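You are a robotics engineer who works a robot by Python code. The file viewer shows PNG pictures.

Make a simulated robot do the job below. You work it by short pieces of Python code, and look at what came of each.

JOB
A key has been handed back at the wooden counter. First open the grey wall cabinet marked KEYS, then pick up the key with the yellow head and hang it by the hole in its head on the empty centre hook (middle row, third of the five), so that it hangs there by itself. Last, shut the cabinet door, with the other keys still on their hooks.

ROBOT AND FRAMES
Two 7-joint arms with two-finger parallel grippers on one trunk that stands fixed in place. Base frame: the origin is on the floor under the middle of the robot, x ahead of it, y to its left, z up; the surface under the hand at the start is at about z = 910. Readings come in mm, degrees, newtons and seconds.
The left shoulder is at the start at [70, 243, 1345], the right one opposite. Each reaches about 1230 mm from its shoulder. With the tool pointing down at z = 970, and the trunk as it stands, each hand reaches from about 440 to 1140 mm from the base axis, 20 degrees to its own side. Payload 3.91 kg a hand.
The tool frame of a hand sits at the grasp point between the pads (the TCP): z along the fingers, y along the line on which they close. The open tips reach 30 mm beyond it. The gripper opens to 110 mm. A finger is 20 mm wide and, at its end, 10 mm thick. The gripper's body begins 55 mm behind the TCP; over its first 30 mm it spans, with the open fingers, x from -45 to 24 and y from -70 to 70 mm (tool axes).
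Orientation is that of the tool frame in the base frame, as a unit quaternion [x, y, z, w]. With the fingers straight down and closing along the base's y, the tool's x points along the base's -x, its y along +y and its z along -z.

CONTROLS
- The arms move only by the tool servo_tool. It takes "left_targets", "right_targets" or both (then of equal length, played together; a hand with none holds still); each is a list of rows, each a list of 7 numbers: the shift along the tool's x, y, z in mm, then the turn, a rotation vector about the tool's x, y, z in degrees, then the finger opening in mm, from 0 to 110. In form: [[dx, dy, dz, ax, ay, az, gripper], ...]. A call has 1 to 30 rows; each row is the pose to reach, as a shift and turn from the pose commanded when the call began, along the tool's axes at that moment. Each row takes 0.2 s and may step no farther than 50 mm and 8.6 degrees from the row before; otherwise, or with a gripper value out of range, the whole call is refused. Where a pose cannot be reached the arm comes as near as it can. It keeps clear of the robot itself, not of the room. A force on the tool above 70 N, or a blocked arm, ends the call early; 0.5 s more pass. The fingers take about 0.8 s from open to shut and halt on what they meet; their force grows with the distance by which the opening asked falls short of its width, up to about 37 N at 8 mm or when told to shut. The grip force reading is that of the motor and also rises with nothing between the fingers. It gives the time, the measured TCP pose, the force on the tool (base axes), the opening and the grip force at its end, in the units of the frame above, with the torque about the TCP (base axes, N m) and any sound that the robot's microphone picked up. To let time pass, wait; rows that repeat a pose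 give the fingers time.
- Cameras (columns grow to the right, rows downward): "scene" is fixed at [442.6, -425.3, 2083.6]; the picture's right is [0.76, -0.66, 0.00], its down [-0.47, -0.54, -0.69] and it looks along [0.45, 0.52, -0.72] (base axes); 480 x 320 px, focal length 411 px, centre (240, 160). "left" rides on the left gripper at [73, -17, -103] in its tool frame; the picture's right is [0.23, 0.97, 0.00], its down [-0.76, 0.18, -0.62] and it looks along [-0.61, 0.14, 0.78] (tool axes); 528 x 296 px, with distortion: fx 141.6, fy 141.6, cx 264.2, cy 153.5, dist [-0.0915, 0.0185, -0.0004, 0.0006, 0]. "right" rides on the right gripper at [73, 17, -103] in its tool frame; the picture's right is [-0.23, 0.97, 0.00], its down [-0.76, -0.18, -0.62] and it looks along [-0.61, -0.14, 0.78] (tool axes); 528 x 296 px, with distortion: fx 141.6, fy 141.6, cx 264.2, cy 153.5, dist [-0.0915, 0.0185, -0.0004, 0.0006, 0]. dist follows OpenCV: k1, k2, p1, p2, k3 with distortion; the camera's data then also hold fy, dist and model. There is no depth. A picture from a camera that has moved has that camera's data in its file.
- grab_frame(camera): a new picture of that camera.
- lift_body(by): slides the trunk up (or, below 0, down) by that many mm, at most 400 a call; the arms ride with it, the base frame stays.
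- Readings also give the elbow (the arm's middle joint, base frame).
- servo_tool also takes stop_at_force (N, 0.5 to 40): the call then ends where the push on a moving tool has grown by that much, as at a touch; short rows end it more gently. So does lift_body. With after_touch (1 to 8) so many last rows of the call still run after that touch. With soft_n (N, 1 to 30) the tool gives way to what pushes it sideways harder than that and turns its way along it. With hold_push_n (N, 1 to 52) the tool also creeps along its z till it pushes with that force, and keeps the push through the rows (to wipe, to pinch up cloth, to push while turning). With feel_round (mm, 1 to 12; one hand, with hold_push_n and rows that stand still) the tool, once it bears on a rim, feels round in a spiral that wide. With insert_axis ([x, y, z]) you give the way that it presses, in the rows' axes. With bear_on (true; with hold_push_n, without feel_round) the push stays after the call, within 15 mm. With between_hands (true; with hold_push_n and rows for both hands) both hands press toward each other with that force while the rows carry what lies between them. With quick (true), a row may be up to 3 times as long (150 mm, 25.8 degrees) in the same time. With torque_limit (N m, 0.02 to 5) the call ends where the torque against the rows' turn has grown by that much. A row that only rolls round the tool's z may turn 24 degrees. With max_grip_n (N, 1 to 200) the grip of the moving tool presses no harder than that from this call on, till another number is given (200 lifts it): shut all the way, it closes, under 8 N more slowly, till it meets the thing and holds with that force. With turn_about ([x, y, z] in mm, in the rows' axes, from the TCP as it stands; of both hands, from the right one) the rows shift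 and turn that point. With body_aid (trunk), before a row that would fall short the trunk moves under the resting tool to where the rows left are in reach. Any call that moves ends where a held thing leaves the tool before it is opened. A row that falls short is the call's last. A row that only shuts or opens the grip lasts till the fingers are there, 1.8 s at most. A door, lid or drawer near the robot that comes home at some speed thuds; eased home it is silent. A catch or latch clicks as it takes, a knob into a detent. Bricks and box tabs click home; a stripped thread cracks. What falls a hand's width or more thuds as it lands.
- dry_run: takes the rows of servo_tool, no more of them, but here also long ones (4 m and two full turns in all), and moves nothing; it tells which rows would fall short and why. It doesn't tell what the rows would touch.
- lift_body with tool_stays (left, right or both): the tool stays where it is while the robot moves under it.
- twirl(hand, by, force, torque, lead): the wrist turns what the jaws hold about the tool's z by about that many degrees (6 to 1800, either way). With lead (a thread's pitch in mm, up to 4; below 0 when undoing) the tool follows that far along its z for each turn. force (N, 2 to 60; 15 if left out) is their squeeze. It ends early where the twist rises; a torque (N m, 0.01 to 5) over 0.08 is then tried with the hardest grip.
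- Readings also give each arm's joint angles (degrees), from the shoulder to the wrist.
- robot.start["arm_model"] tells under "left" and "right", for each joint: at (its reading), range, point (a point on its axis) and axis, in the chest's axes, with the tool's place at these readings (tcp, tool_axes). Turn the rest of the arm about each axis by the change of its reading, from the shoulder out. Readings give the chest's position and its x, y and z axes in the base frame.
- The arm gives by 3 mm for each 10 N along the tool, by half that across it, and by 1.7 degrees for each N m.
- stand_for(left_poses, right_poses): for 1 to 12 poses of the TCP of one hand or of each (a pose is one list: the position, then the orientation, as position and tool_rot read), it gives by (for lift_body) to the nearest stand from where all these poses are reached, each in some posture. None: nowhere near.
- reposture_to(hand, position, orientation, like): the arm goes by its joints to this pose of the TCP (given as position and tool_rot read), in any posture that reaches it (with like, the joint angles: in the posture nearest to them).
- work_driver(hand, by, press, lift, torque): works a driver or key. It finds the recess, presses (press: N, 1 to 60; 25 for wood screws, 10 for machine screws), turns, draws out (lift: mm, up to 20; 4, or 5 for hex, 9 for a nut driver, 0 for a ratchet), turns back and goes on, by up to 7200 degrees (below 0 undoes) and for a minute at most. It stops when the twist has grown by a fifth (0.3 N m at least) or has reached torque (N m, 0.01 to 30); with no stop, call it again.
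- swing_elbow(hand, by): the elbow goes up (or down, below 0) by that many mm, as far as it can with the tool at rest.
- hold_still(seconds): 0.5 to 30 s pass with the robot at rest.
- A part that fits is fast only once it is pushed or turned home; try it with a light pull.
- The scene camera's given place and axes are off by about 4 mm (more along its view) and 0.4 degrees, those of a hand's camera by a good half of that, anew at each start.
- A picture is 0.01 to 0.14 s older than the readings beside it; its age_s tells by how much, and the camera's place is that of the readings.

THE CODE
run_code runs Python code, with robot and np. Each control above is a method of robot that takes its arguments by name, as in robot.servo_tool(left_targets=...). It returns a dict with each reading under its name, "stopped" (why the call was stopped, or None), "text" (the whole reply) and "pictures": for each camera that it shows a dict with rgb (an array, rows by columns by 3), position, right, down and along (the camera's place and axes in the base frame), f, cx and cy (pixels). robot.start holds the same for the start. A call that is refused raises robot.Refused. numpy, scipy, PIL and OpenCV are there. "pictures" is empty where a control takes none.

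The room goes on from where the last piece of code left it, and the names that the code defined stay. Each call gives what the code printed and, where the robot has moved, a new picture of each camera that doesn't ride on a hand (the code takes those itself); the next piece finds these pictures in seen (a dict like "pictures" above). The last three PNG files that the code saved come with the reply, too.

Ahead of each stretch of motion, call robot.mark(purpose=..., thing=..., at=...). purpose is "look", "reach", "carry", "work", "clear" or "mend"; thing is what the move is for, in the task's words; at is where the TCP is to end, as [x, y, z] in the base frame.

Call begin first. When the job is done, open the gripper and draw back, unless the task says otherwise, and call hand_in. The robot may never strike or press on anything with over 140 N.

Request:
begin()

```text
The code runs in /workdir/runs/start0.
clock: 0.0
left_position: [699.3, 243.1, 1650.6]
left_tool_rot: [0.0, 1.0, 0.0, 0.0]
left_force: [0.6, 0.3, -0.4]
left_moment: [-0.03, 0.03, 0.0]
left_gripper_width: 109.9
left_grasp_force: 0.0
left_joint angles: [136.7, 42.0, -100.9, 89.2, -55.4, 110.6, -129.7]
left_elbow: [366.5, 580.3, 1650.9]
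right_position: [613.9, -186.5, 1573.1]
right_tool_rot: [0.001, 1.0, 0.0, 0.0]
right_force: [-0.3, -0.9, -0.7]
right_moment: [0.0, 0.02, 0.01]
right_gripper_width: 109.9
right_grasp_force: 0.0
right_joint angles: [116.8, 44.8, -74.5, 106.9, -59.6, 115.2, -108.2]
right_elbow: [429.4, -599.4, 1538.1]
trunk travel left (down, up): [-790.0, 150.0]
chest position: [11.6, 0.3, 1343.8]
chest axes: [[1.0, -0.0004, -0.0089], [0.0004, 1.0, -0.0001], [0.0089, 0.0001, 1.0]]
at 0 s; pictures: scene
```

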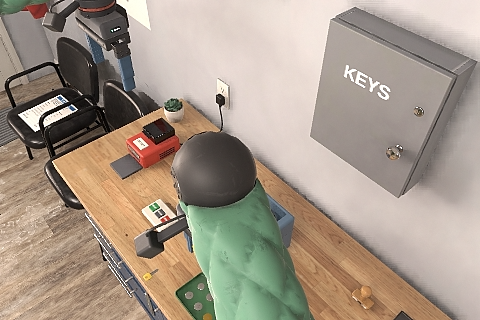

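```python
from PIL import Image
import cv2, os
print(robot.start.keys())
print(robot.start['arm_model'])
P={}
for c in ['scene','left','right']:
    r=robot.grab_frame(camera=c)
    p=r['pictures'][c]; P[c]=p
    print(c,{k:v for k,v in p.items() if k!='rgb'})
    im=Image.fromarray(p['rgb']); im=im.resize((im.width*3,im.height*3),Image.LANCZOS); im.save(f'{c}0.png')
```

```text
dict_keys(['stopped', 'text', 'clock', 'left_position', 'left_tool_rot', 'left_force', 'left_moment', 'left_gripper_width', 'left_grasp_force', 'left_joint angles', 'left_elbow', 'right_position', 'right_tool_rot', 'right_force', 'right_moment', 'right_gripper_width', 'right_grasp_force', 'right_joint angles', 'right_elbow', 'trunk travel left (down, up)', 'chest position', 'chest axes', 'pictures', 'arm_model'])
{'left': {'at': [136.69, 42.01, -100.87, 89.22, -55.4, 110.59, -129.7], 'range': [[-66.0, 170.0], [-23.0, 147.0], [-147.0, 147.0], [2.0, 144.0], [-164.0, 164.0], [-115.0, 115.0], [-172.0, 172.0]], 'point': [[58.0, 155.8, 1.3], [58.0, 242.4, 1.3], [139.9, 351.0, 89.7], [352.8, 577.2, 309.3], [465.7, 487.4, 387.1], [666.6, 242.8, 509.8], [667.6, 242.8, 454.8]], 'axis': [[0.0, -1.0, -0.0001], [-0.7337, -0.0001, 0.6794], [-0.5048, -0.6692, -0.5452], [0.6348, 0.1402, -0.7599], [-0.5918, 0.7205, -0.3614], [0.7694, 0.6387, 0.0134], [-0.017, -0.0004, 0.9999]], 'slides': [False, False, False, False, False, False, False], 'tcp': [669.9, 242.9, 319.8], 'tool_axes': [[-0.9999, 0.0001, -0.017], [0.0001, 1.0, 0.0004], [0.017, 0.0004, -0.9999]]}, 'right': {'at': [116.82, 44.84, -74.54, 106.95, -59.56, 115.17, -108.25], 'range': [[-66.0, 170.0], [-23.0, 147.0], [-147.0, 147.0], [2.0, 144.0], [-164.0, 164.0], [-115.0, 115.0], [-172.0, 172.0]], 'point': [[58.0, -156.0, 1.3], [58.0, -242.6, 1.3], [160.3,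 -357.0, 54.1], [416.6, -598.6, 197.7], [488.4, -478.9, 283.9], [582.3, -187.3, 429.9], [583.3, -187.2, 374.9]], 'axis': [[0.0, -1.0, -0.0001], [0.4591, 0.0001, -0.8884], [0.63, -0.7051, 0.3255], [-0.6095, -0.1891, 0.7699], [0.2768, 0.8593, 0.4302], [-0.9493, 0.314, -0.0164], [0.0173, 0.0, -0.9999]], 'slides': [False, False, False, False, False, False, False], 'tcp': [585.6, -187.2, 240.0], 'tool_axes': [[-0.9999, 0.0009, -0.0173], [0.0009, 1.0, 0.0001], [0.0173, 0.0, -0.9999]]}}
scene {'position': array([ 442.6, -425.3, 2083.6]), 'right': array([ 0.755 , -0.6557,  0.    ]), 'down': array([-0.4724, -0.5439, -0.6935]), 'along': array([ 0.4547,  0.5236, -0.7204]), 'f': 411.0, 'cx': 240.0, 'cy': 160.0, 'age_s': 0.119}
left {'position': array([ 626. ,  225.6, 1753. ]), 'right': array([-2.261e-01,  9.742e-01,  8.000e-04]), 'down': array([0.7618, 0.1763, 0.6234]), 'along': array([ 0.6071,  0.1415, -0.782 ]), 'f': 141.6, 'cx': 264.2, 'cy': 153.5, 'fy': 141.6, 'dist': array([-0.0915,  0.0185, -0.0004,  0.0006,  0.    ]), 'model': 'radial', 'age_s': 0.032}
right {'position': array([ 539.7, -170.4, 1675.2]), 'right': array([ 2.283e-01,  9.736e-01, -2.000e-04]), 'down': array([ 0.7625, -0.1786,  0.6219]), 'along': array([ 0.6054, -0.1422, -0.783 ]), 'f': 141.6, 'cx': 264.2, 'cy': 153.5, 'fy': 141.6, 'dist': array([-0.0915,  0.0185, -0.0004,  0.0006,  0.    ]), 'model': 'radial', 'age_s': 0.026}
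at 0 s; pictures: scene0.png, left0.png, right0.png
```

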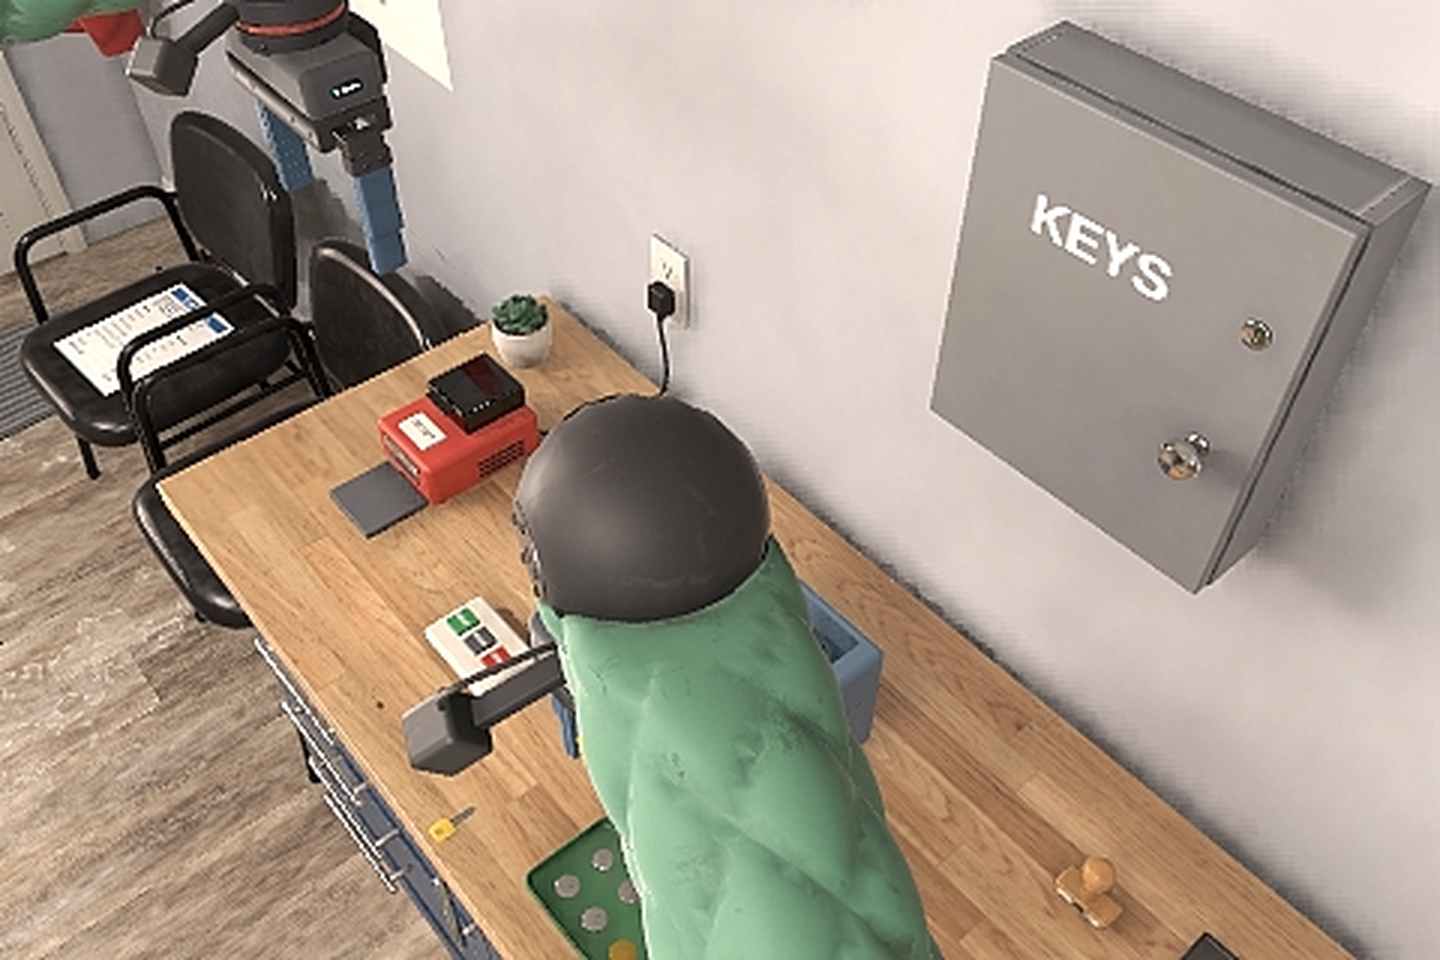

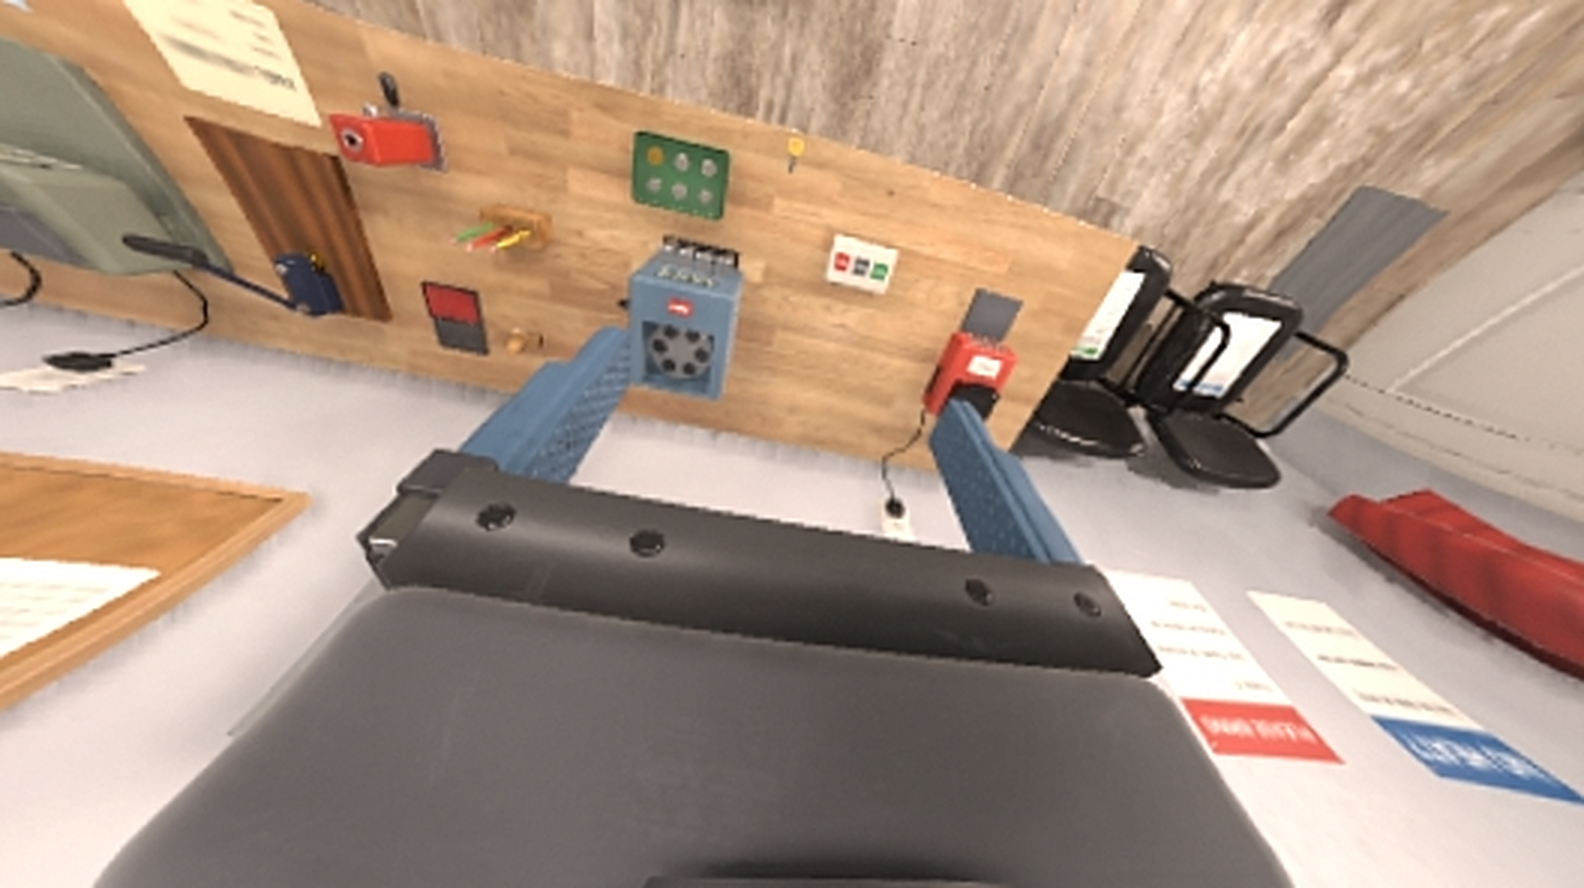

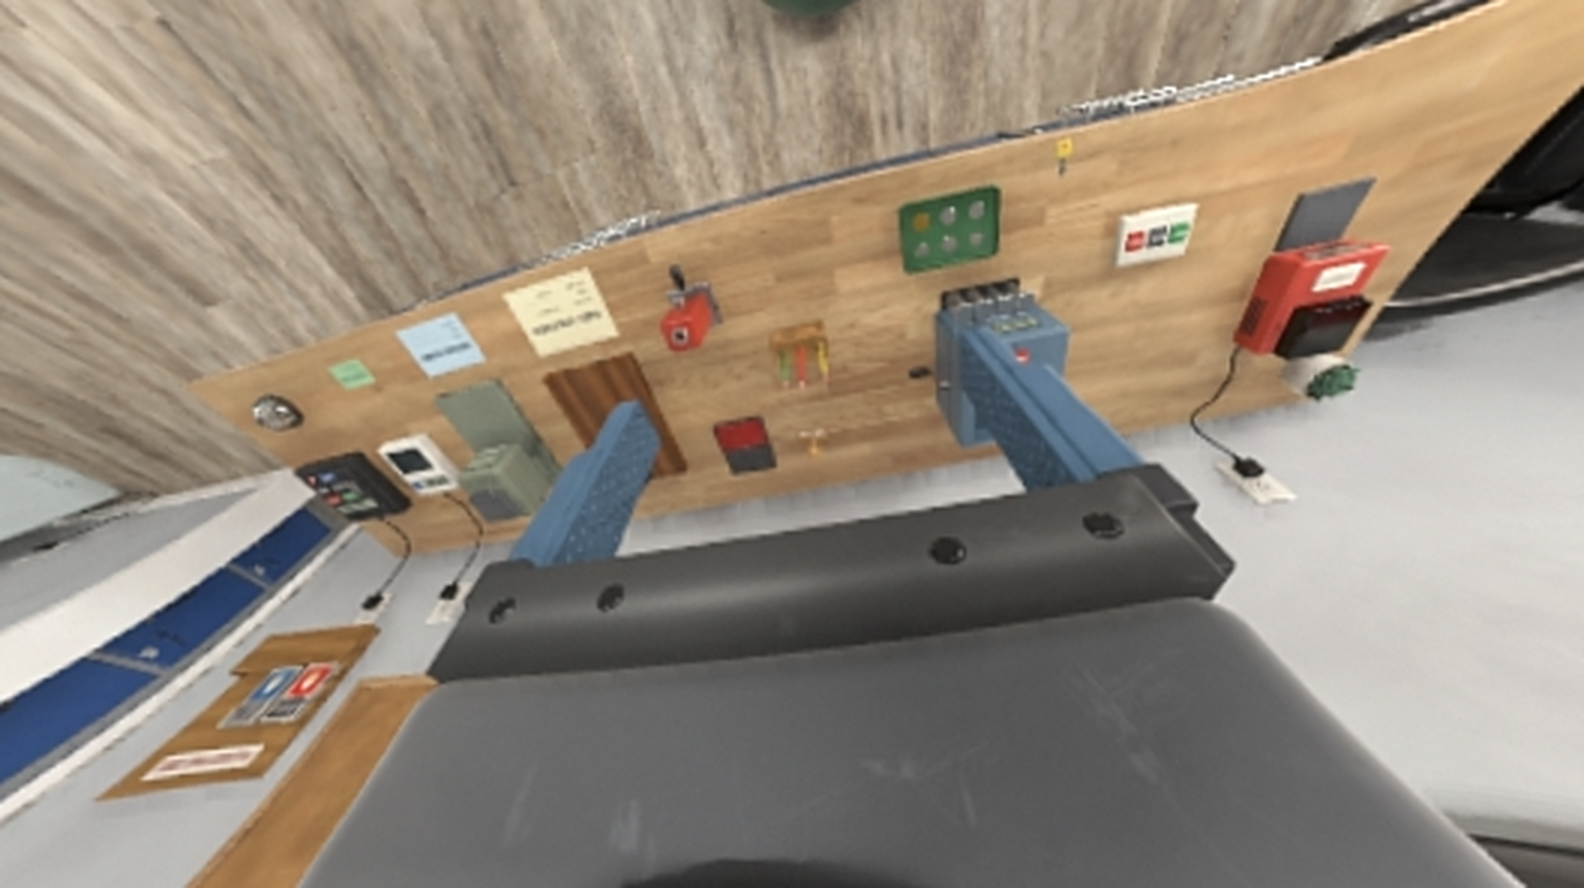

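```python
from scipy.spatial.transform import Rotation as Rot, Slerp
from scipy.optimize import least_squares
np.set_printoptions(precision=2,suppress=True,linewidth=150)
def ray(p,u,v):
    if 'dist' in p:
        K=np.array([[p['f'],0,p['cx']],[0,p.get('fy',p['f']),p['cy']],[0,0,1.]])
        xy=cv2.undistortPointsIter(np.array([[[u,v]]],float),K,np.array(p['dist'],float),None,None,(3,100,1e-10))[0,0]
    else: xy=[(u-p['cx'])/p['f'],(v-p['cy'])/p['f']]
    d=np.array(p['along'])+xy[0]*np.array(p['right'])+xy[1]*np.array(p['down'])
    return np.array(p['position'],float),d/np.linalg.norm(d)
def hit(p,u,v,ax,val):
    o,d=ray(p,u,v); return o+d*(val-o[ax])/d[ax]
def proj(p,X):
    X=np.atleast_2d(np.array(X,float))-p['position']
    c=np.stack([X@p['right'],X@p['down'],X@p['along']],1)
    x=c[:,0]/c[:,2]; y=c[:,1]/c[:,2]
    if 'dist' in p:
        k1,k2,p1,p2,k3=p['dist']; r2=x*x+y*y; s=1+k1*r2+k2*r2**2+k3*r2**3
        x,y=x*s+2*p1*x*y+p2*(r2+2*x*x), y*s+p1*(r2+2*y*y)+2*p2*x*y
    return np.stack([p['cx']+p['f']*x,p['cy']+p['f']*y],1).squeeze()
def tri(obs):
    A=np.zeros((3,3));b=np.zeros(3);rs=[]
    for p,u,v in obs:
        o,d=ray(p,u,v); M=np.eye(3)-np.outer(d,d); A+=M;b+=M@o; rs.append((o,M))
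    X=np.linalg.solve(A,b)
    return X,[round(float(np.linalg.norm(M@(X-o))),2) for o,M in rs]
from PIL import ImageDraw
def crop(p,x0,y0,x1,y1,s,name,marks=None,step=10,rgb=None,grid=True):
    im=Image.fromarray(p['rgb'] if rgb is None else rgb).crop((x0,y0,x1,y1)).resize(((x1-x0)*s,(y1-y0)*s),Image.BICUBIC)
    d=ImageDraw.Draw(im)
    if grid:
      for x in range((x0//step+1)*step,x1,step): d.line([((x-x0)*s,0),((x-x0)*s,8)],fill='red'); d.text(((x-x0)*s+2,8),str(x),fill='red')
      for y in range((y0//step+1)*step,y1,step): d.line([(0,(y-y0)*s),(8,(y-y0)*s)],fill='red'); d.text((10,(y-y0)*s-5),str(y),fill='red')
    if marks is not None:
        for u,v in np.atleast_2d(marks):
            a,b=(u-x0)*s,(v-y0)*s; d.ellipse([a-3,b-3,a+3,b+3],outline='magenta')
    im.save(name)
S=P['scene'];L=P['left'];R=P['right']
print('key head',tri([(S,441/3,830/3),(L,795/3,147/3),(R,1064/3,147/3)]), hit(S,441/3,830/3,2,912))
print('key tip',tri([(S,473/3,807/3),(L,791/3,172/3),(R,1062/3,174/3)]))
print('plug',tri([(S,660/3,298/3),(L,894/3,508/3),(R,1246/3,467/3)]))
print('corner',tri([(S,158/3,484/3),(L,1138/3,243/3)]))
for uv in [(158,484),(490,955),(550,296),(1350,955),(900,580)]: print(uv,hit(S,uv[0]/3,uv[1]/3,2,910))
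crop(S,300,0,480,210,6,'a.png')
crop(S,130,255,175,295,20,'b.png')
crop(S,375,95,440,175,14,'c.png')
```

```text
key head (array([633.76, 232.91, 912.97]), [2.05, 2.72, 3.01]) [633.89 235.8  912.  ]
key tip (array([671.7 , 234.45, 911.72]), [2.4, 1.72, 3.71])
plug (array([1230.52,  602.32, 1078.78]), [4.8, 2.2, 4.39])
corner (array([616.23, 880.55, 933.66]), [0.14, 0.14])
(158, 484) [619.68 907.54 910.  ]
(490, 955) [599.32  93.29 910.  ]
(550, 296) [1243.7   897.18  910.  ]
(1350, 955) [1225.12 -450.21  910.  ]
(900, 580) [1238.36  154.61  910.  ]
at 0 s; pictures: a.png, b.png, c.png
```

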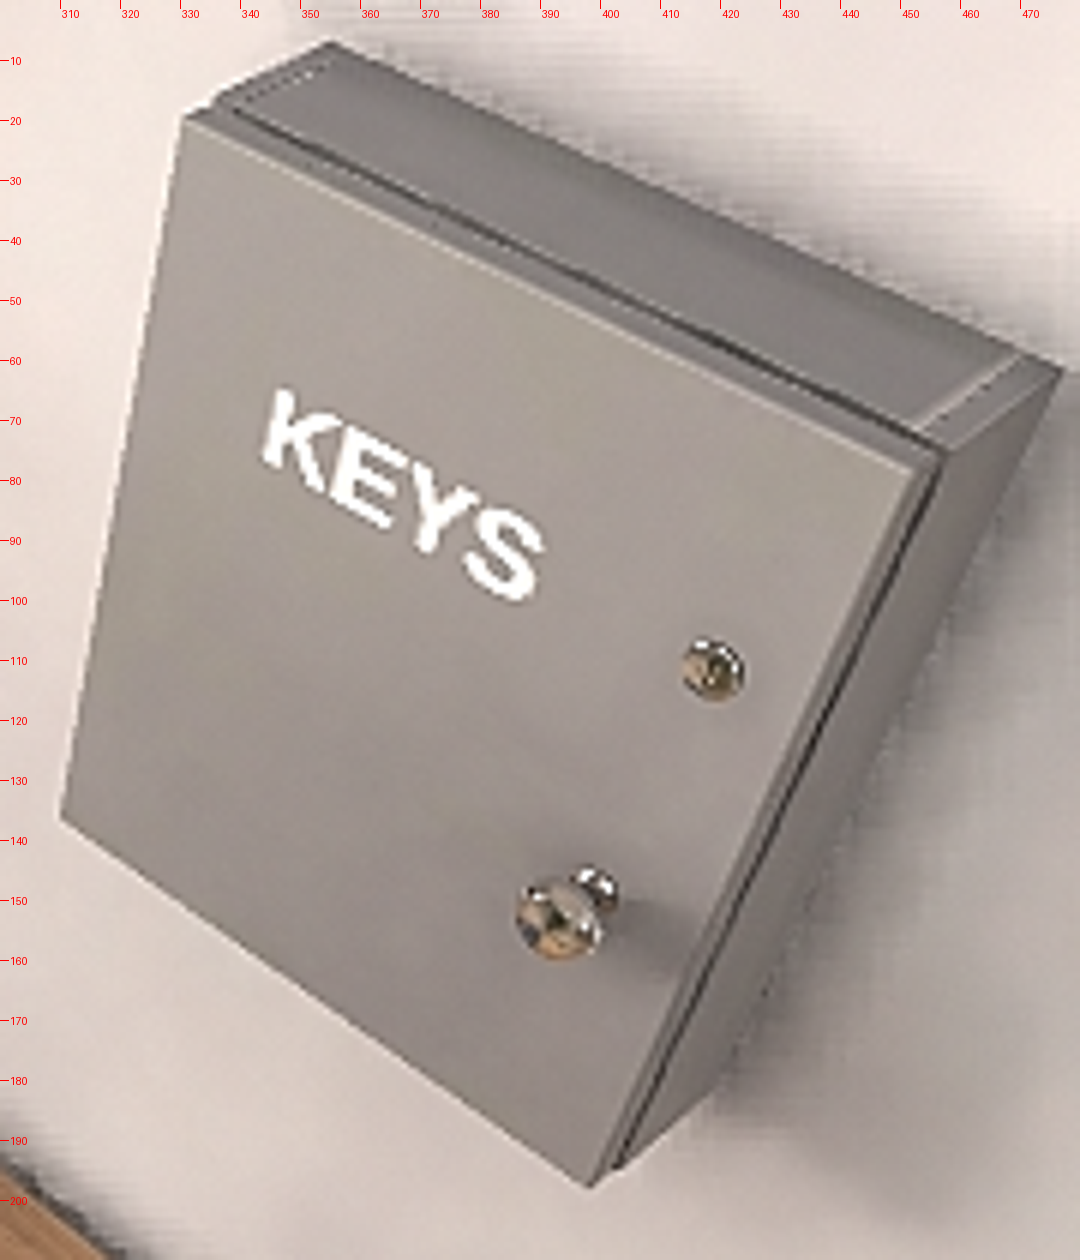

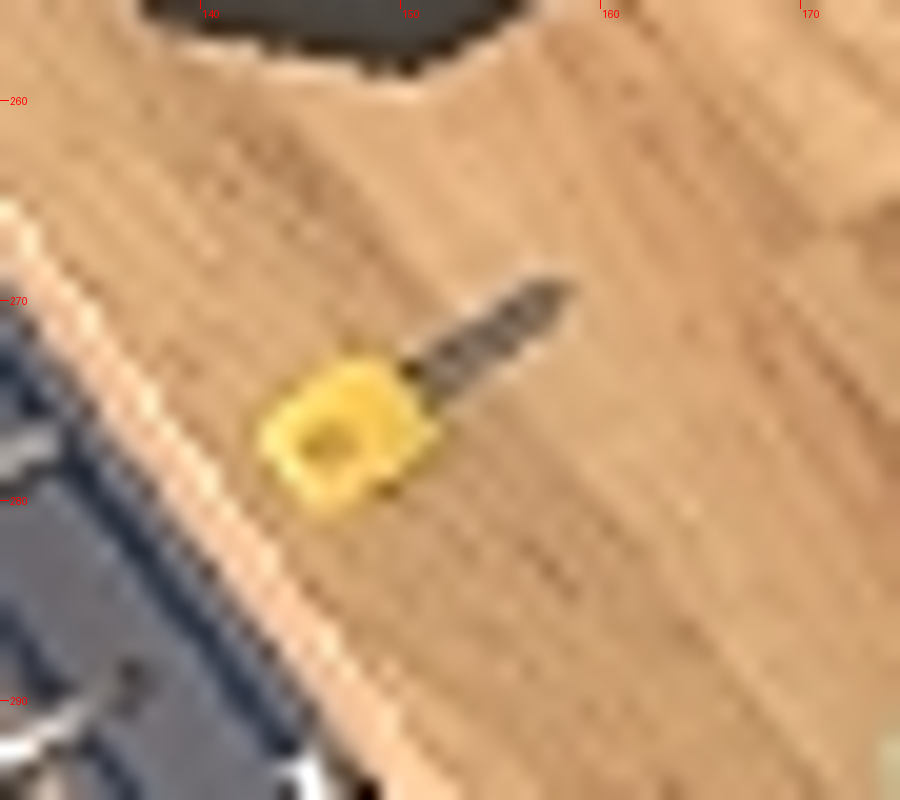

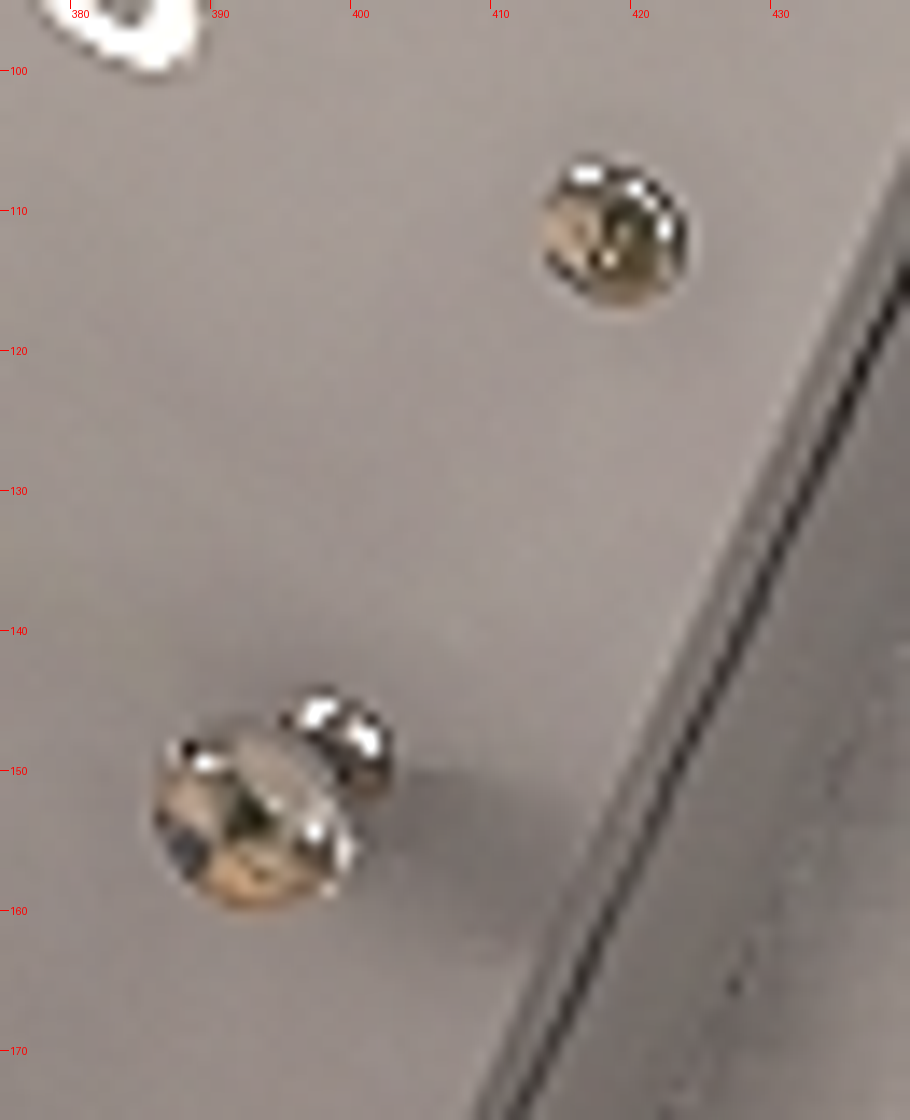

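```python
xw=1243
for n,uv in dict(TLb=(355,6.7),TRb=(477.3,61.7),BRb=(420,181)).items(): print(n,hit(S,*uv,0,xw))
def res(q):
    xf,yl,yr,zt,zb=q
    pts=[[xf,yl,zt],[xf,yr,zt],[xf,yr,zb],[xf,yl,zb],[xw,yl,zt],[xw,yr,zt]]
    uv=[(330.2,19.5),(452.3,78.5),(398.3,198),(310,136.5),(355,6.7),(477.3,61.7)]
    return (proj(S,pts)-uv).ravel()
s=least_squares(res,[1150,0,-250,1600,1300]); print(s.x,s.fun)
xf=s.x[0]
print('knob base',hit(S,399,148.5,0,xf),'lock',hit(S,419,111.5,0,xf-3))
for d in (15,20,25,30): print(d,hit(S,393,153.3,0,xf-d))
print(np.linalg.norm(hit(S,393,153.3,0,xf-22)-S['position']))
print(robot.start['text'])
```

```text
TLb [1243.     90.78 1644.76]
TRb [1243.   -205.9  1641.34]
BRb [1243.   -205.92 1288.86]
[1152.77   90.13 -204.12 1643.02 1290.9 ] [-0.7   0.39  0.32 -0.17  0.91  0.24 -0.    0.16  0.08  0.81 -0.5  -1.14]
knob base [1152.77 -158.84 1428.56] lock [1149.77 -170.66 1545.54]
15 [1137.77 -155.66 1420.56]
20 [1132.77 -157.6  1425.33]
25 [1127.77 -159.53 1430.1 ]
30 [1122.77 -161.47 1434.87]
987.7472359849852
clock: 0.0
left_position: [699.3, 243.1, 1650.6]
left_tool_rot: [0.0, 1.0, 0.0, 0.0]
left_force: [0.6, 0.3, -0.4]
left_moment: [-0.03, 0.03, 0.0]
left_gripper_width: 109.9
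left_grasp_force: 0.0
left_joint angles: [136.7, 42.0, -100.9, 89.2, -55.4, 110.6, -129.7]
left_elbow: [366.5, 580.3, 1650.9]
right_position: [613.9, -186.5, 1573.1]
right_tool_rot: [0.001, 1.0, 0.0, 0.0]
right_force: [-0.3, -0.9, -0.7]
right_moment: [0.0, 0.02, 0.01]
right_gripper_width: 109.9
right_grasp_force: 0.0
right_joint angles: [116.8, 44.8, -74.5, 106.9, -59.6, 115.2, -108.2]
right_elbow: [429.4, -599.4, 1538.1]
trunk travel left (down, up): [-790.0, 150.0]
chest position: [11.6, 0.3, 1343.8]
chest axes: [[1.0, -0.0004, -0.0089], [0.0004, 1.0, -0.0001], [0.0089, 0.0001, 1.0]]
at 0 s; pictures: none, as the robot has not moved
```

```python
last=dict(robot.start)
def pose(h,r=None):
    r=r or last
    return np.array(r[h+'_position'],float),Rot.from_quat(r[h+'_tool_rot'])
def axes(x,z):
    z=np.array(z,float);z/=np.linalg.norm(z);x=np.array(x,float);x-=z*(x@z);x/=np.linalg.norm(x)
    return Rot.from_matrix(np.stack([x,np.cross(z,x),z],1))
def torows(p0,R0,ps,Rs,gs):
    return [[*map(float,R0.inv().apply(p-p0)),*map(float,np.degrees((R0.inv()*Rk).as_rotvec())),float(g)] for p,Rk,g in zip(ps,Rs,gs)]
def ease(n,a=0.25):
    t=np.linspace(0,1,401); v=np.clip(np.minimum(t,1-t)/a,0,1); s=np.cumsum(v); s/=s[-1]
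    return np.interp(np.arange(1,n+1)/n,t,s)
def bez(pts,s):
    q=[np.array(p,float) for p in pts]
    while len(q)>1: q=[a*(1-s)+b*s for a,b in zip(q[:-1],q[1:])]
    return q[0]
def plan(h,p1,R1,g1,via=(),vmax=40,wmax=7.5,nmin=3,start=None,g0=None):
    p0,R0=start or pose(h)
    if g0 is None: g0=g1
    sl=Slerp([0,1],Rot.concatenate([R0,R1]))
    for n in range(nmin,200):
        s=np.clip(ease(n),0,1); ps=[bez([p0,*via,p1],k) for k in s]; Rs=[sl(k) for k in s]
        dp=np.linalg.norm(np.diff([p0]+ps,axis=0),axis=1).max()
        dw=np.degrees((R0.inv()*R1).magnitude())*np.diff(np.r_[0,s]).max()
        if dp<=vmax and dw<=wmax: break
    return torows(p0,R0,ps,Rs,g0+(g1-g0)*s)
def show(r,h):
    print('t',r.get('clock'),'stopped',r['stopped'])
    for k in ['position','tool_rot','force','moment','gripper_width','grasp_force','joint angles','elbow']: print(' ',k,r.get(h+'_'+k))
    for k in r:
        if 'sound' in k or 'hear' in k: print(k,r[k])
def servo(h,rows,**kw):
    r=robot.servo_tool(**{h+'_targets':rows},**kw); last.update(r); print(r['text']); return r
AM=robot.start['arm_model']
def fk(h,q,r=None):
    r=r or last; m=AM[h]; Rr=np.eye(3); t=np.zeros(3); pts=[]
    for i in range(7):
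        p=np.array(m['point'][i]); a=np.array(m['axis'][i]); pts.append(Rr@p+t)
        Q=Rot.from_rotvec(a/np.linalg.norm(a)*np.radians(q[i]-m['at'][i])).as_matrix()
        t=t+Rr@(p-Q@p); Rr=Rr@Q
    C=np.array(r['chest axes']).T; c=np.array(r['chest position'])
    return C@(Rr@np.array(m['tcp'])+t)+c, Rot.from_matrix(C@Rr@np.array(m['tool_axes']).T), np.array([C@p+c for p in pts])
def ik(h,p,Rt,q0,w=0.02):
    lo,hi=np.array(AM[h]['range']).T
    q0=np.clip(q0,lo+.01,hi-.01)
    def f(q):
        a,b,_=fk(h,q); return np.r_[a-p,np.degrees((Rt.inv()*b).as_rotvec())*5,w*(q-q0)]
    s=least_squares(f,q0,bounds=(lo,hi)); return s.x,np.linalg.norm(s.fun[:6])
print(fk('left',last['left_joint angles'])[0])
pre=np.array([1030,-159,1429.])
for name,x in dict(A=[0,0,-1],B=[0,1,0],C=[0,-1,0]).items():
    R1=axes(x,[1,0,0]); rows=plan('left',pre,R1,60,via=[[850,-60,1450]],g0=110)
    print(name,len(rows),robot.dry_run(left_targets=rows)['text'])
    q=np.array(last['left_joint angles']);p0,R0=pose('left')
    for rw in rows: q,e=ik('left',p0+R0.apply(rw[:3]),R0*Rot.from_rotvec(np.radians(rw[3:6])),q)
    print(q,e,fk('left',q)[2][3])
    H=np.array([1160,90,1429.]);G=np.array([1114,-159,1429.])
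    for a in range(0,101,10):
        Q=Rot.from_euler('z',-a,degrees=True); q,e=ik('left',H+Q.apply(G-H),Q*R1,q)
        if a%20==0: print(a,q,round(e,1),fk('left',q)[2][3])
```

```text
[ 684.57  243.05 1657.59]
A 23 every row is in reach
[ 113.44    4.16 -116.76   74.58 -158.33   61.78  -72.3 ] 8.36924168155632e-05 [ 573.51  248.6  1544.64]
0 [ 109.16   -0.81 -117.24   57.5  -157.58   51.4   -75.79] 0.0 [ 585.7   201.84 1505.72]
20 [ 111.43   13.85 -111.69   79.35 -164.     40.35  -76.86] 18.3 [ 571.28  338.41 1526.61]
40 [  83.59   27.6   -71.83   91.72 -152.96   26.98 -125.51] 0.0 [ 563.62  461.78 1300.71]
60 [ 104.65   38.57 -101.78   93.91 -140.99   -6.93 -117.95] 0.0 [ 502.82  551.22 1449.87]
80 [ 112.74   40.93 -115.92   86.43 -151.5   -40.63 -103.94] 0.0 [ 473.15  571.61 1495.94]
100 [ 110.39   38.1  -117.9    69.21 -157.45  -74.34  -98.07] 0.0 [ 493.81  550.41 1483.54]
B 23 every row is in reach
[ 120.43   -0.33 -128.62   74.58 -151.93   58.   -152.89] 7.555117789601039e-05 [ 547.68  210.38 1598.31]
0 [ 114.57   -4.36 -129.44   57.51 -150.74   48.35 -157.55] 0.0 [ 568.01  172.78 1546.29]
20 [ 111.46   13.84 -111.74   79.35 -164.     40.34 -166.81] 18.3 [ 571.22  338.34 1526.83]
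40 [ 111.46   27.03 -108.08   90.92 -164.     20.2  -172.  ] 35.5 [ 537.33  456.84 1515.85]
60 [ 113.15   36.61 -110.15   93.04 -164.     -7.27 -172.  ] 50.0 [ 493.17  537.04 1511.6 ]
80 [ 111.55   41.35 -110.72   85.33 -164.    -39.46 -172.  ] 59.2 [ 473.65  573.74 1489.82]
100 [ 105.79   38.84 -107.79   67.21 -164.    -74.49 -172.  ] 56.9 [ 499.65  554.12 1454.25]
C 23 every row is in reach
[ 106.95    6.72 -106.43   74.58 -164.     64.2     9.74] 0.0003874259114428989 [ 590.56  270.35 1492.29]
0 [ 104.11    1.24 -106.75   57.5  -163.53   53.36    7.2 ] 0.0 [ 597.47  218.6  1466.07]
20 [ 111.41   13.86 -111.66   79.35 -164.     40.35   13.1 ] 18.3 [ 571.32  338.51 1526.45]
40 [  83.62   27.61  -71.86   91.72 -152.97   26.97  -35.47] 0.0 [ 563.61  461.85 1300.96]
60 [  74.65   34.25  -58.4    93.92  -86.33   23.91 -104.45] 0.0 [ 523.26  520.68 1240.28]
80 [  65.33   32.05  -39.34   86.44  -57.24   52.19 -136.94] 0.0 [ 509.73  509.56 1174.19]
100 [  68.47   29.17  -34.63   69.22  -43.35   81.61 -149.18] 0.0 [ 529.9   487.63 1195.93]
at 0 s; pictures: scene
```

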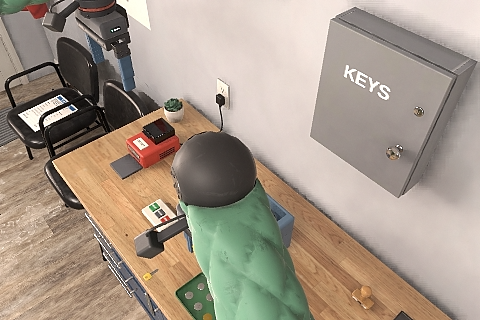

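```python
print(proj(S,[[699.3,183,1620.6],[684.5,183,1627.6]])*3)
H=np.array([1160,90,1429.]);K=np.array([1129,-159,1429.])
for tilt in (15,25,35):
    t=np.radians(tilt); z=np.array([np.cos(t),0,-np.sin(t)]); R1=axes([0,0,-1],z); G=K-17*z; pre=G-90*z
    rows=plan('left',pre,R1,60,via=[pre-150*z+[0,50,0]],g0=110)
    q=np.array(last['left_joint angles']);p0,R0=pose('left')
    for rw in rows: q,e=ik('left',p0+R0.apply(rw[:3]),R0*Rot.from_rotvec(np.radians(rw[3:6])),q)
    print(tilt,q,e,fk('left',q)[2][3])
    ps=[pre];Rs=[R1]
    for a in range(0,101,10):
        Q=Rot.from_euler('z',-a,degrees=True); q,e=ik('left',H+Q.apply(G-H),Q*R1,q); ps.append(H+Q.apply(G-H));Rs.append(Q*R1)
        if a%20==0: print(a,q,round(e,1),fk('left',q)[2][3])
    d=robot.dry_run(left_targets=torows(p0,R0,ps,Rs,[60]*len(ps))); print({k:v for k,v in d.items() if k!='pictures'})
```

```text
[[391.12 269.85]
 [367.81 270.06]]
15 [ 118.18    3.6  -116.41   72.   -134.65   56.42  -85.8 ] 6.973460439884154e-05 [ 555.18  243.25 1585.81]
0 [ 111.87   -1.69 -117.04   54.57 -132.85   48.05  -92.96] 0.0 [ 576.8   193.47 1529.8 ]
20 [ 115.57   12.74 -114.66   77.66 -140.92   35.81  -91.68] 0.0 [ 559.04  328.77 1561.41]
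40 [ 118.81   24.49 -116.85   89.7  -142.04   15.79  -97.37] 0.0 [ 521.2   436.48 1573.63]
60 [ 125.55   30.94 -127.77   92.17 -145.48  -12.98  -97.56] 0.0 [ 472.75  495.42 1604.47]
80 [ 126.09   34.5  -133.05   85.03 -153.82  -43.49  -96.64] 0.0 [ 457.42  526.45 1595.63]
100 [ 120.58   33.15 -132.96   68.09 -159.5   -75.8   -98.17] 0.0 [ 485.37  515.49 1560.62]
{'stopped': None, 'text': 'every row is in reach', 'every row is in reach': ''}
25 [ 119.37    2.41 -115.22   66.48 -118.08   55.26  -98.72] 6.233020655289482e-05 [ 549.65  231.61 1596.38]
0 [ 112.14   -2.96 -115.45   49.72 -116.34   49.08 -107.25] 0.0 [ 574.41  181.01 1532.6 ]
20 [ 116.39   11.64 -113.42   74.06 -119.04   37.17 -110.66] 0.0 [ 557.01  318.22 1569.76]
40 [ 118.28   23.89 -113.19   86.71 -103.31   22.31 -135.6 ] 0.0 [ 524.4   430.29 1572.46]
60 [  97.9    36.66  -83.07   94.04  -89.98   35.63 -172.  ] 34.1 [ 520.75  535.84 1411.6 ]
80 [  93.96   44.23  -77.78  101.97  -89.99   36.93 -172.  ] 141.3 [ 481.21  593.7  1380.9 ]
100 [  62.82    6.87    2.75   87.5   -84.03  115.   -172.  ] 234.5 [ 564.17  309.05 1132.47]
{'stopped': None, 'text': 'every row is in reach', 'every row is in reach': ''}
35 [ 119.02    0.41 -113.02   58.35 -102.76   57.91 -112.97] 4.469997385803083e-05 [ 549.91  212.15 1594.28]
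0 [ 111.37   -5.22 -113.04   42.22 -101.77   53.42 -121.65] 0.0 [ 573.66  159.21 1526.09]
20 [ 115.36   10.34 -109.83   68.98 -101.93   43.78 -127.71] 0.0 [ 561.62  305.18 1563.64]
40 [ 113.35   23.53 -103.29   82.6   -90.75   37.71 -152.38] 0.0 [ 541.69  425.28 1538.91]
60 [  97.19   34.05  -78.81   91.59  -89.99   49.44 -172.  ] 39.8 [ 533.73  515.14 1410.3 ]
80 [  90.52   40.72  -69.16   99.53  -89.99   54.33 -172.  ] 145.2 [ 502.26  568.98 1361.68]
100 [  65.11   12.04   -5.74   87.61  -83.42  115.   -172.  ] 239.4 [ 565.83  351.72 1155.22]
{'stopped': None, 'text': 'left hand would fall short: row 8, 9, 10, 11, 12 (row 8: joint 7 at its end (1 is at the shoulder); short by 37.0 mm and 8.0 degrees; another posture of the arm reaches the last pose; with body_aid the robot looks for a place from which the rows are in reach)', 'left hand would fall short': 'row 8, 9, 10, 11, 12 (row 8: joint 7 at its end (1 is at the shoulder); short by 37.0 mm and 8.0 degrees; another posture of the arm reaches the last pose; with body_aid the robot looks for a place from which the rows are in reach)'}
at 0 s; pictures: scene
```

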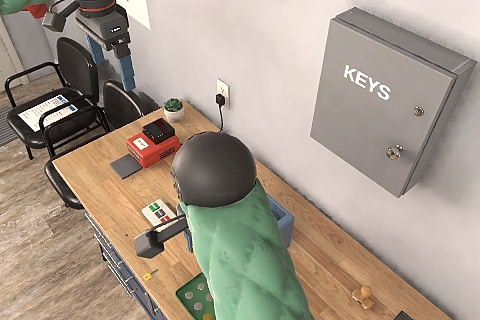

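```python
t=np.radians(13); zt=np.array([np.cos(t),0,-np.sin(t)]); RK=axes([0,0,-1],zt); G=K-17*zt; pre=G-70*zt
p0,R0=pose('left'); ps=[pre];Rs=[RK]
for a in range(0,101,4):
    Q=Rot.from_euler('z',-a,degrees=True); ps.append(H+Q.apply(G-H));Rs.append(Q*RK)
d=robot.dry_run(left_targets=torows(p0,R0,ps,Rs,[60]*len(ps)))['text']; print(d)
rows=plan('left',pre,RK,60,via=[pre-160*zt+[0,50,0]],g0=110,vmax=44)
d2=robot.dry_run(left_targets=rows)['text']; print(len(rows),d2)
if d.startswith('every') and d2.startswith('every'):
    robot.mark(purpose='reach',thing='knob of the KEYS cabinet door',at=pre.tolist())
    r=servo('left',rows)
    L1=robot.grab_frame(camera='left')['pictures']['left']
    crop(L1,0,0,528,296,3,'a.png',marks=proj(L1,[K,[1149.8,-170.7,1545.5],[1152.8,-204,1291],[1152.8,90,1291]]),step=20)
```

```text
every row is in reach
23 every row is in reach
clock: 5.7
left_position: [1043.5, -158.7, 1450.3]
left_tool_rot: [-0.001, 0.783, -0.001, 0.622]
left_force: [1.1, -0.4, -1.0]
left_moment: [-0.01, 0.0, 0.0]
left_gripper_width: 61.9
left_grasp_force: 0.0
left_joint angles: [121.6, 2.0, -122.5, 72.5, -134.6, 53.7, -79.7]
left_elbow: [543.0, 231.8, 1613.7]
right_position: [613.5, -188.1, 1571.9]
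right_tool_rot: [0.001, 1.0, 0.0, -0.001]
right_force: [-0.5, -0.5, 0.6]
right_moment: [0.01, -0.02, -0.03]
right_gripper_width: 109.9
right_grasp_force: 0.1
right_joint angles: [117.0, 44.6, -74.5, 107.1, -59.4, 115.2, -107.8]
right_elbow: [432.5, -593.9, 1540.0]
left joints allow a turn about the tool's z of: [100.0, -280.0]
trunk travel left (down, up): [-790.0, 150.0]
chest position: [14.4, -3.3, 1344.4]
chest axes: [[0.9999, 0.0, -0.0104], [0.0001, 1.0, 0.003], [0.0104, -0.003, 0.9999]]
at 6 s; pictures: scene, a.png
```

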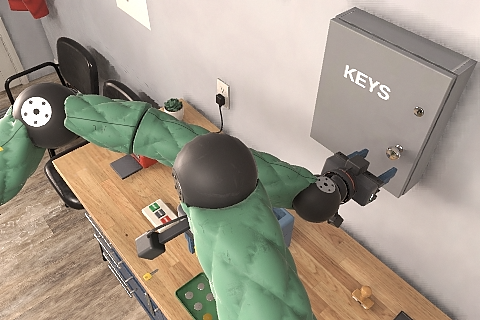

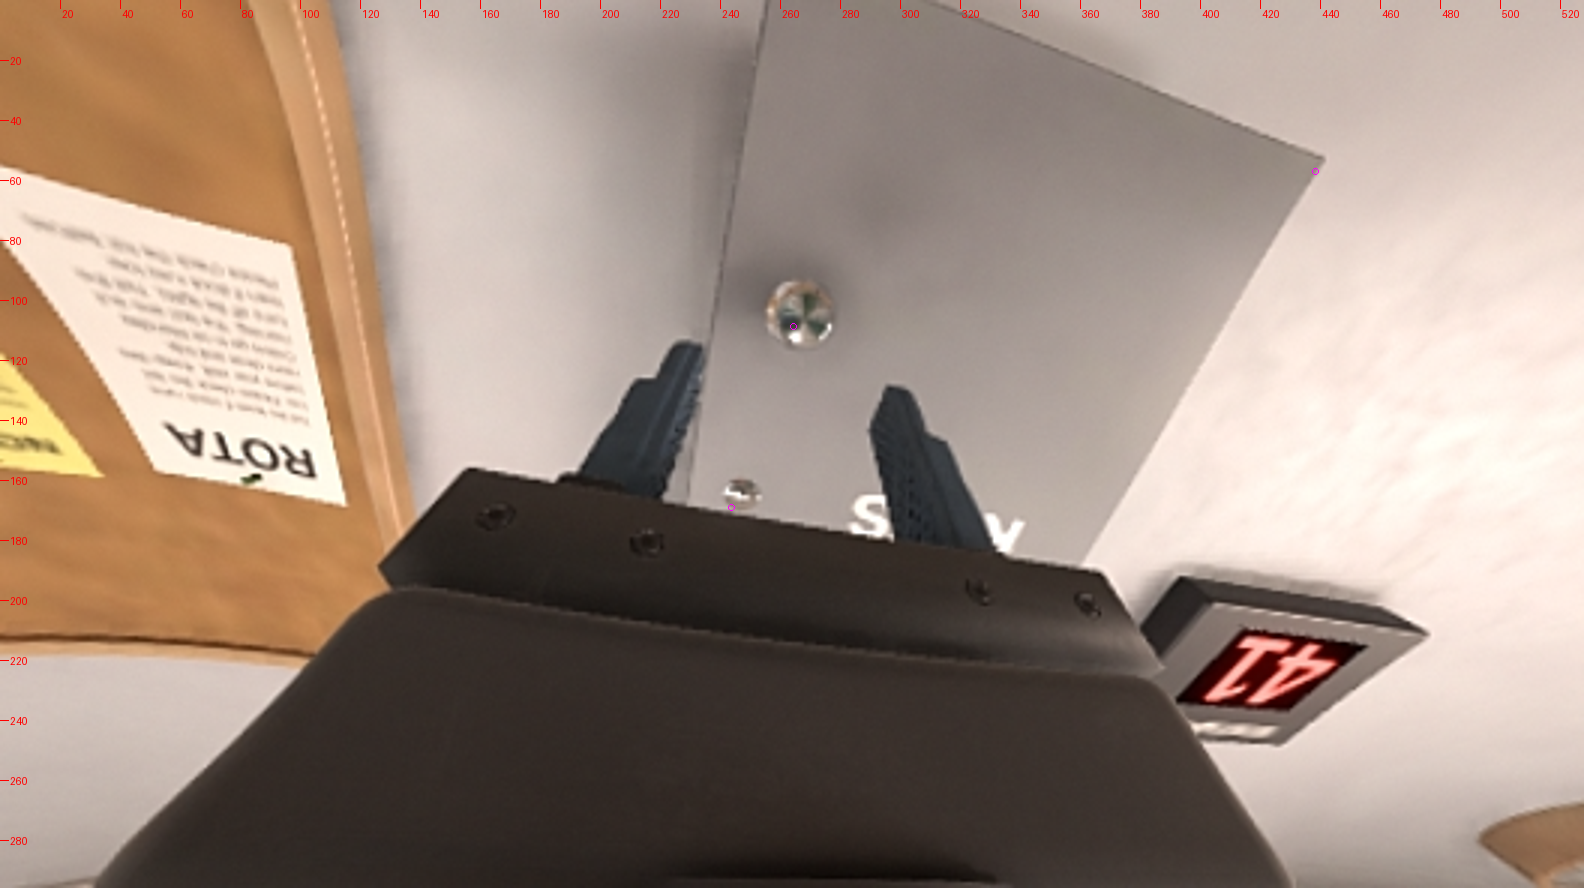

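```python
print('knob',tri([(S,393,153.3),(L1,800/3,314/3)]))
print('lock',tri([(S,419,111.5),(L1,742/3,494/3)]))
print('BL',tri([(S,310,136.5),(L1,1325/3,158/3)]))
def tips(h,w=None,r=None):
    p,Rr=pose(h,r); w=w or (r or last)[h+'_gripper_width']
    return np.array([p+Rr.apply([x,s*(w/2+d),30]) for s in(-1,1) for d in (0,10) for x in(-10,10)])
S1=seen['scene']
crop(S1,340,135,410,200,14,'a.png',marks=proj(S1,tips('left')))
crop(L1,205,80,325,175,10,'b.png',marks=proj(L1,tips('left')))
```

```text
knob (array([1134.81, -156.92, 1423.36]), [0.11, 0.11])
lock (array([1158.27, -166.56, 1539.16]), [1.01, 1.01])
BL (array([1159.36,   96.27, 1282.62]), [1.19, 1.19])
at 6 s; pictures: a.png, b.png
```

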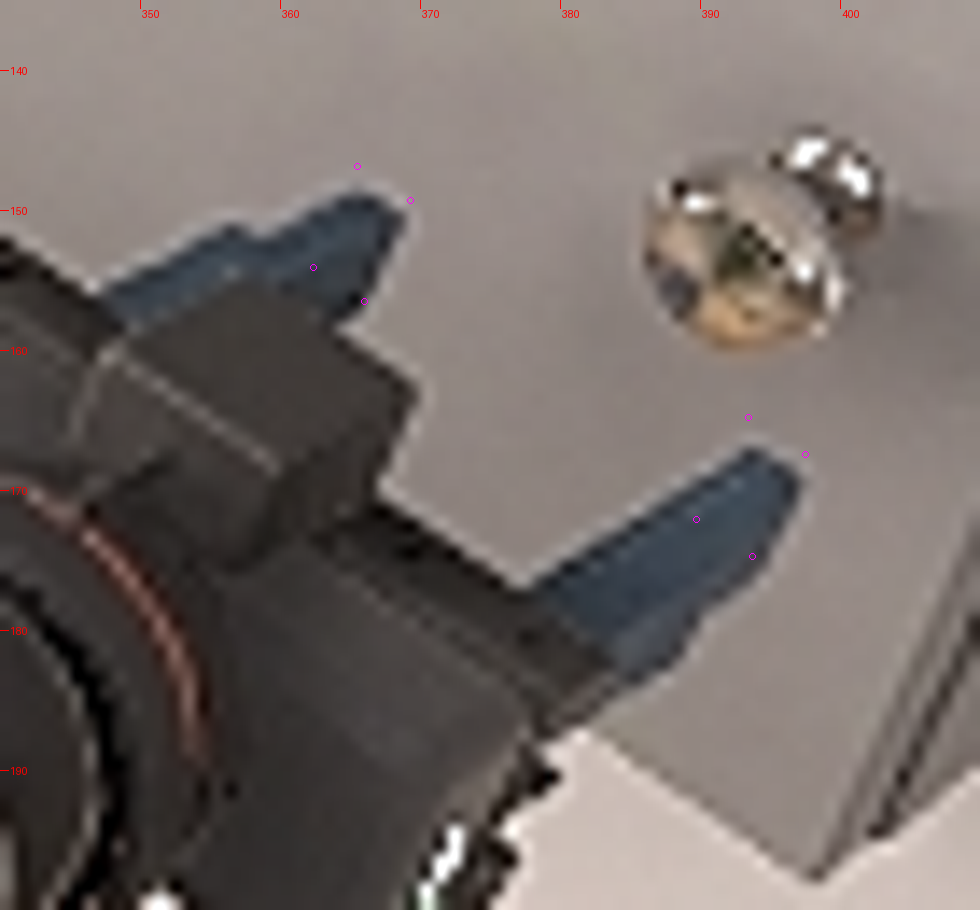

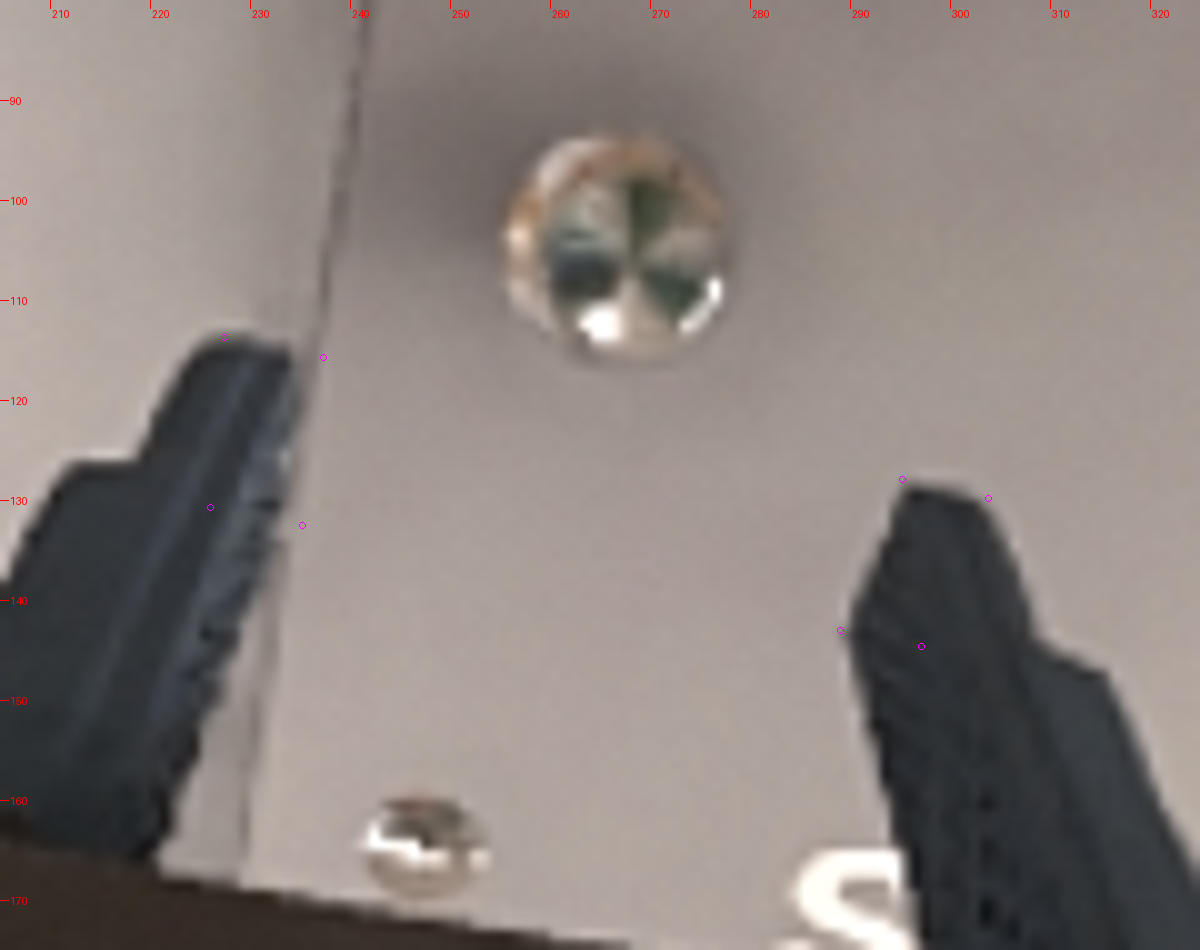

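```python
K=np.array([1135.5,-156,1423.8]); G=K-14*zt
robot.mark(purpose='reach',thing='knob of the KEYS cabinet door',at=G.tolist())
rows=plan('left',G,RK,46,g0=60,vmax=16)
rows.append(rows[-1][:6]+[0])
r=servo('left',rows)
L2=robot.grab_frame(camera='left')['pictures']['left']
crop(L2,160,40,380,200,5,'a.png',marks=proj(L2,[K]),step=20)
```

```text
clock: 8.5
left_position: [1123.0, -153.5, 1426.2]
left_tool_rot: [0.0, 0.783, 0.004, 0.622]
left_force: [1.1, 3.4, -0.1]
left_moment: [-0.32, -0.25, 0.01]
left_gripper_width: 34.1
left_grasp_force: 36.8
left_joint angles: [115.3, -1.8, -123.3, 57.7, -133.4, 46.7, -85.9]
left_elbow: [565.7, 195.5, 1559.5]
right_position: [613.6, -188.1, 1571.9]
right_tool_rot: [0.001, 1.0, 0.0, -0.001]
right_force: [0.5, 0.4, -0.2]
right_moment: [-0.02, 0.01, 0.01]
right_gripper_width: 109.9
right_grasp_force: 0.3
right_joint angles: [117.0, 44.7, -74.5, 107.2, -59.3, 115.2, -107.8]
right_elbow: [432.5, -593.9, 1540.0]
left joints allow a turn about the tool's z of: [90.0, -280.0]
trunk travel left (down, up): [-790.0, 150.0]
chest position: [14.5, -3.2, 1344.1]
chest axes: [[0.9999, 0.0001, -0.0108], [-0.0001, 1.0, 0.0026], [0.0108, -0.0026, 0.9999]]
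at 9 s; pictures: scene, a.png
```

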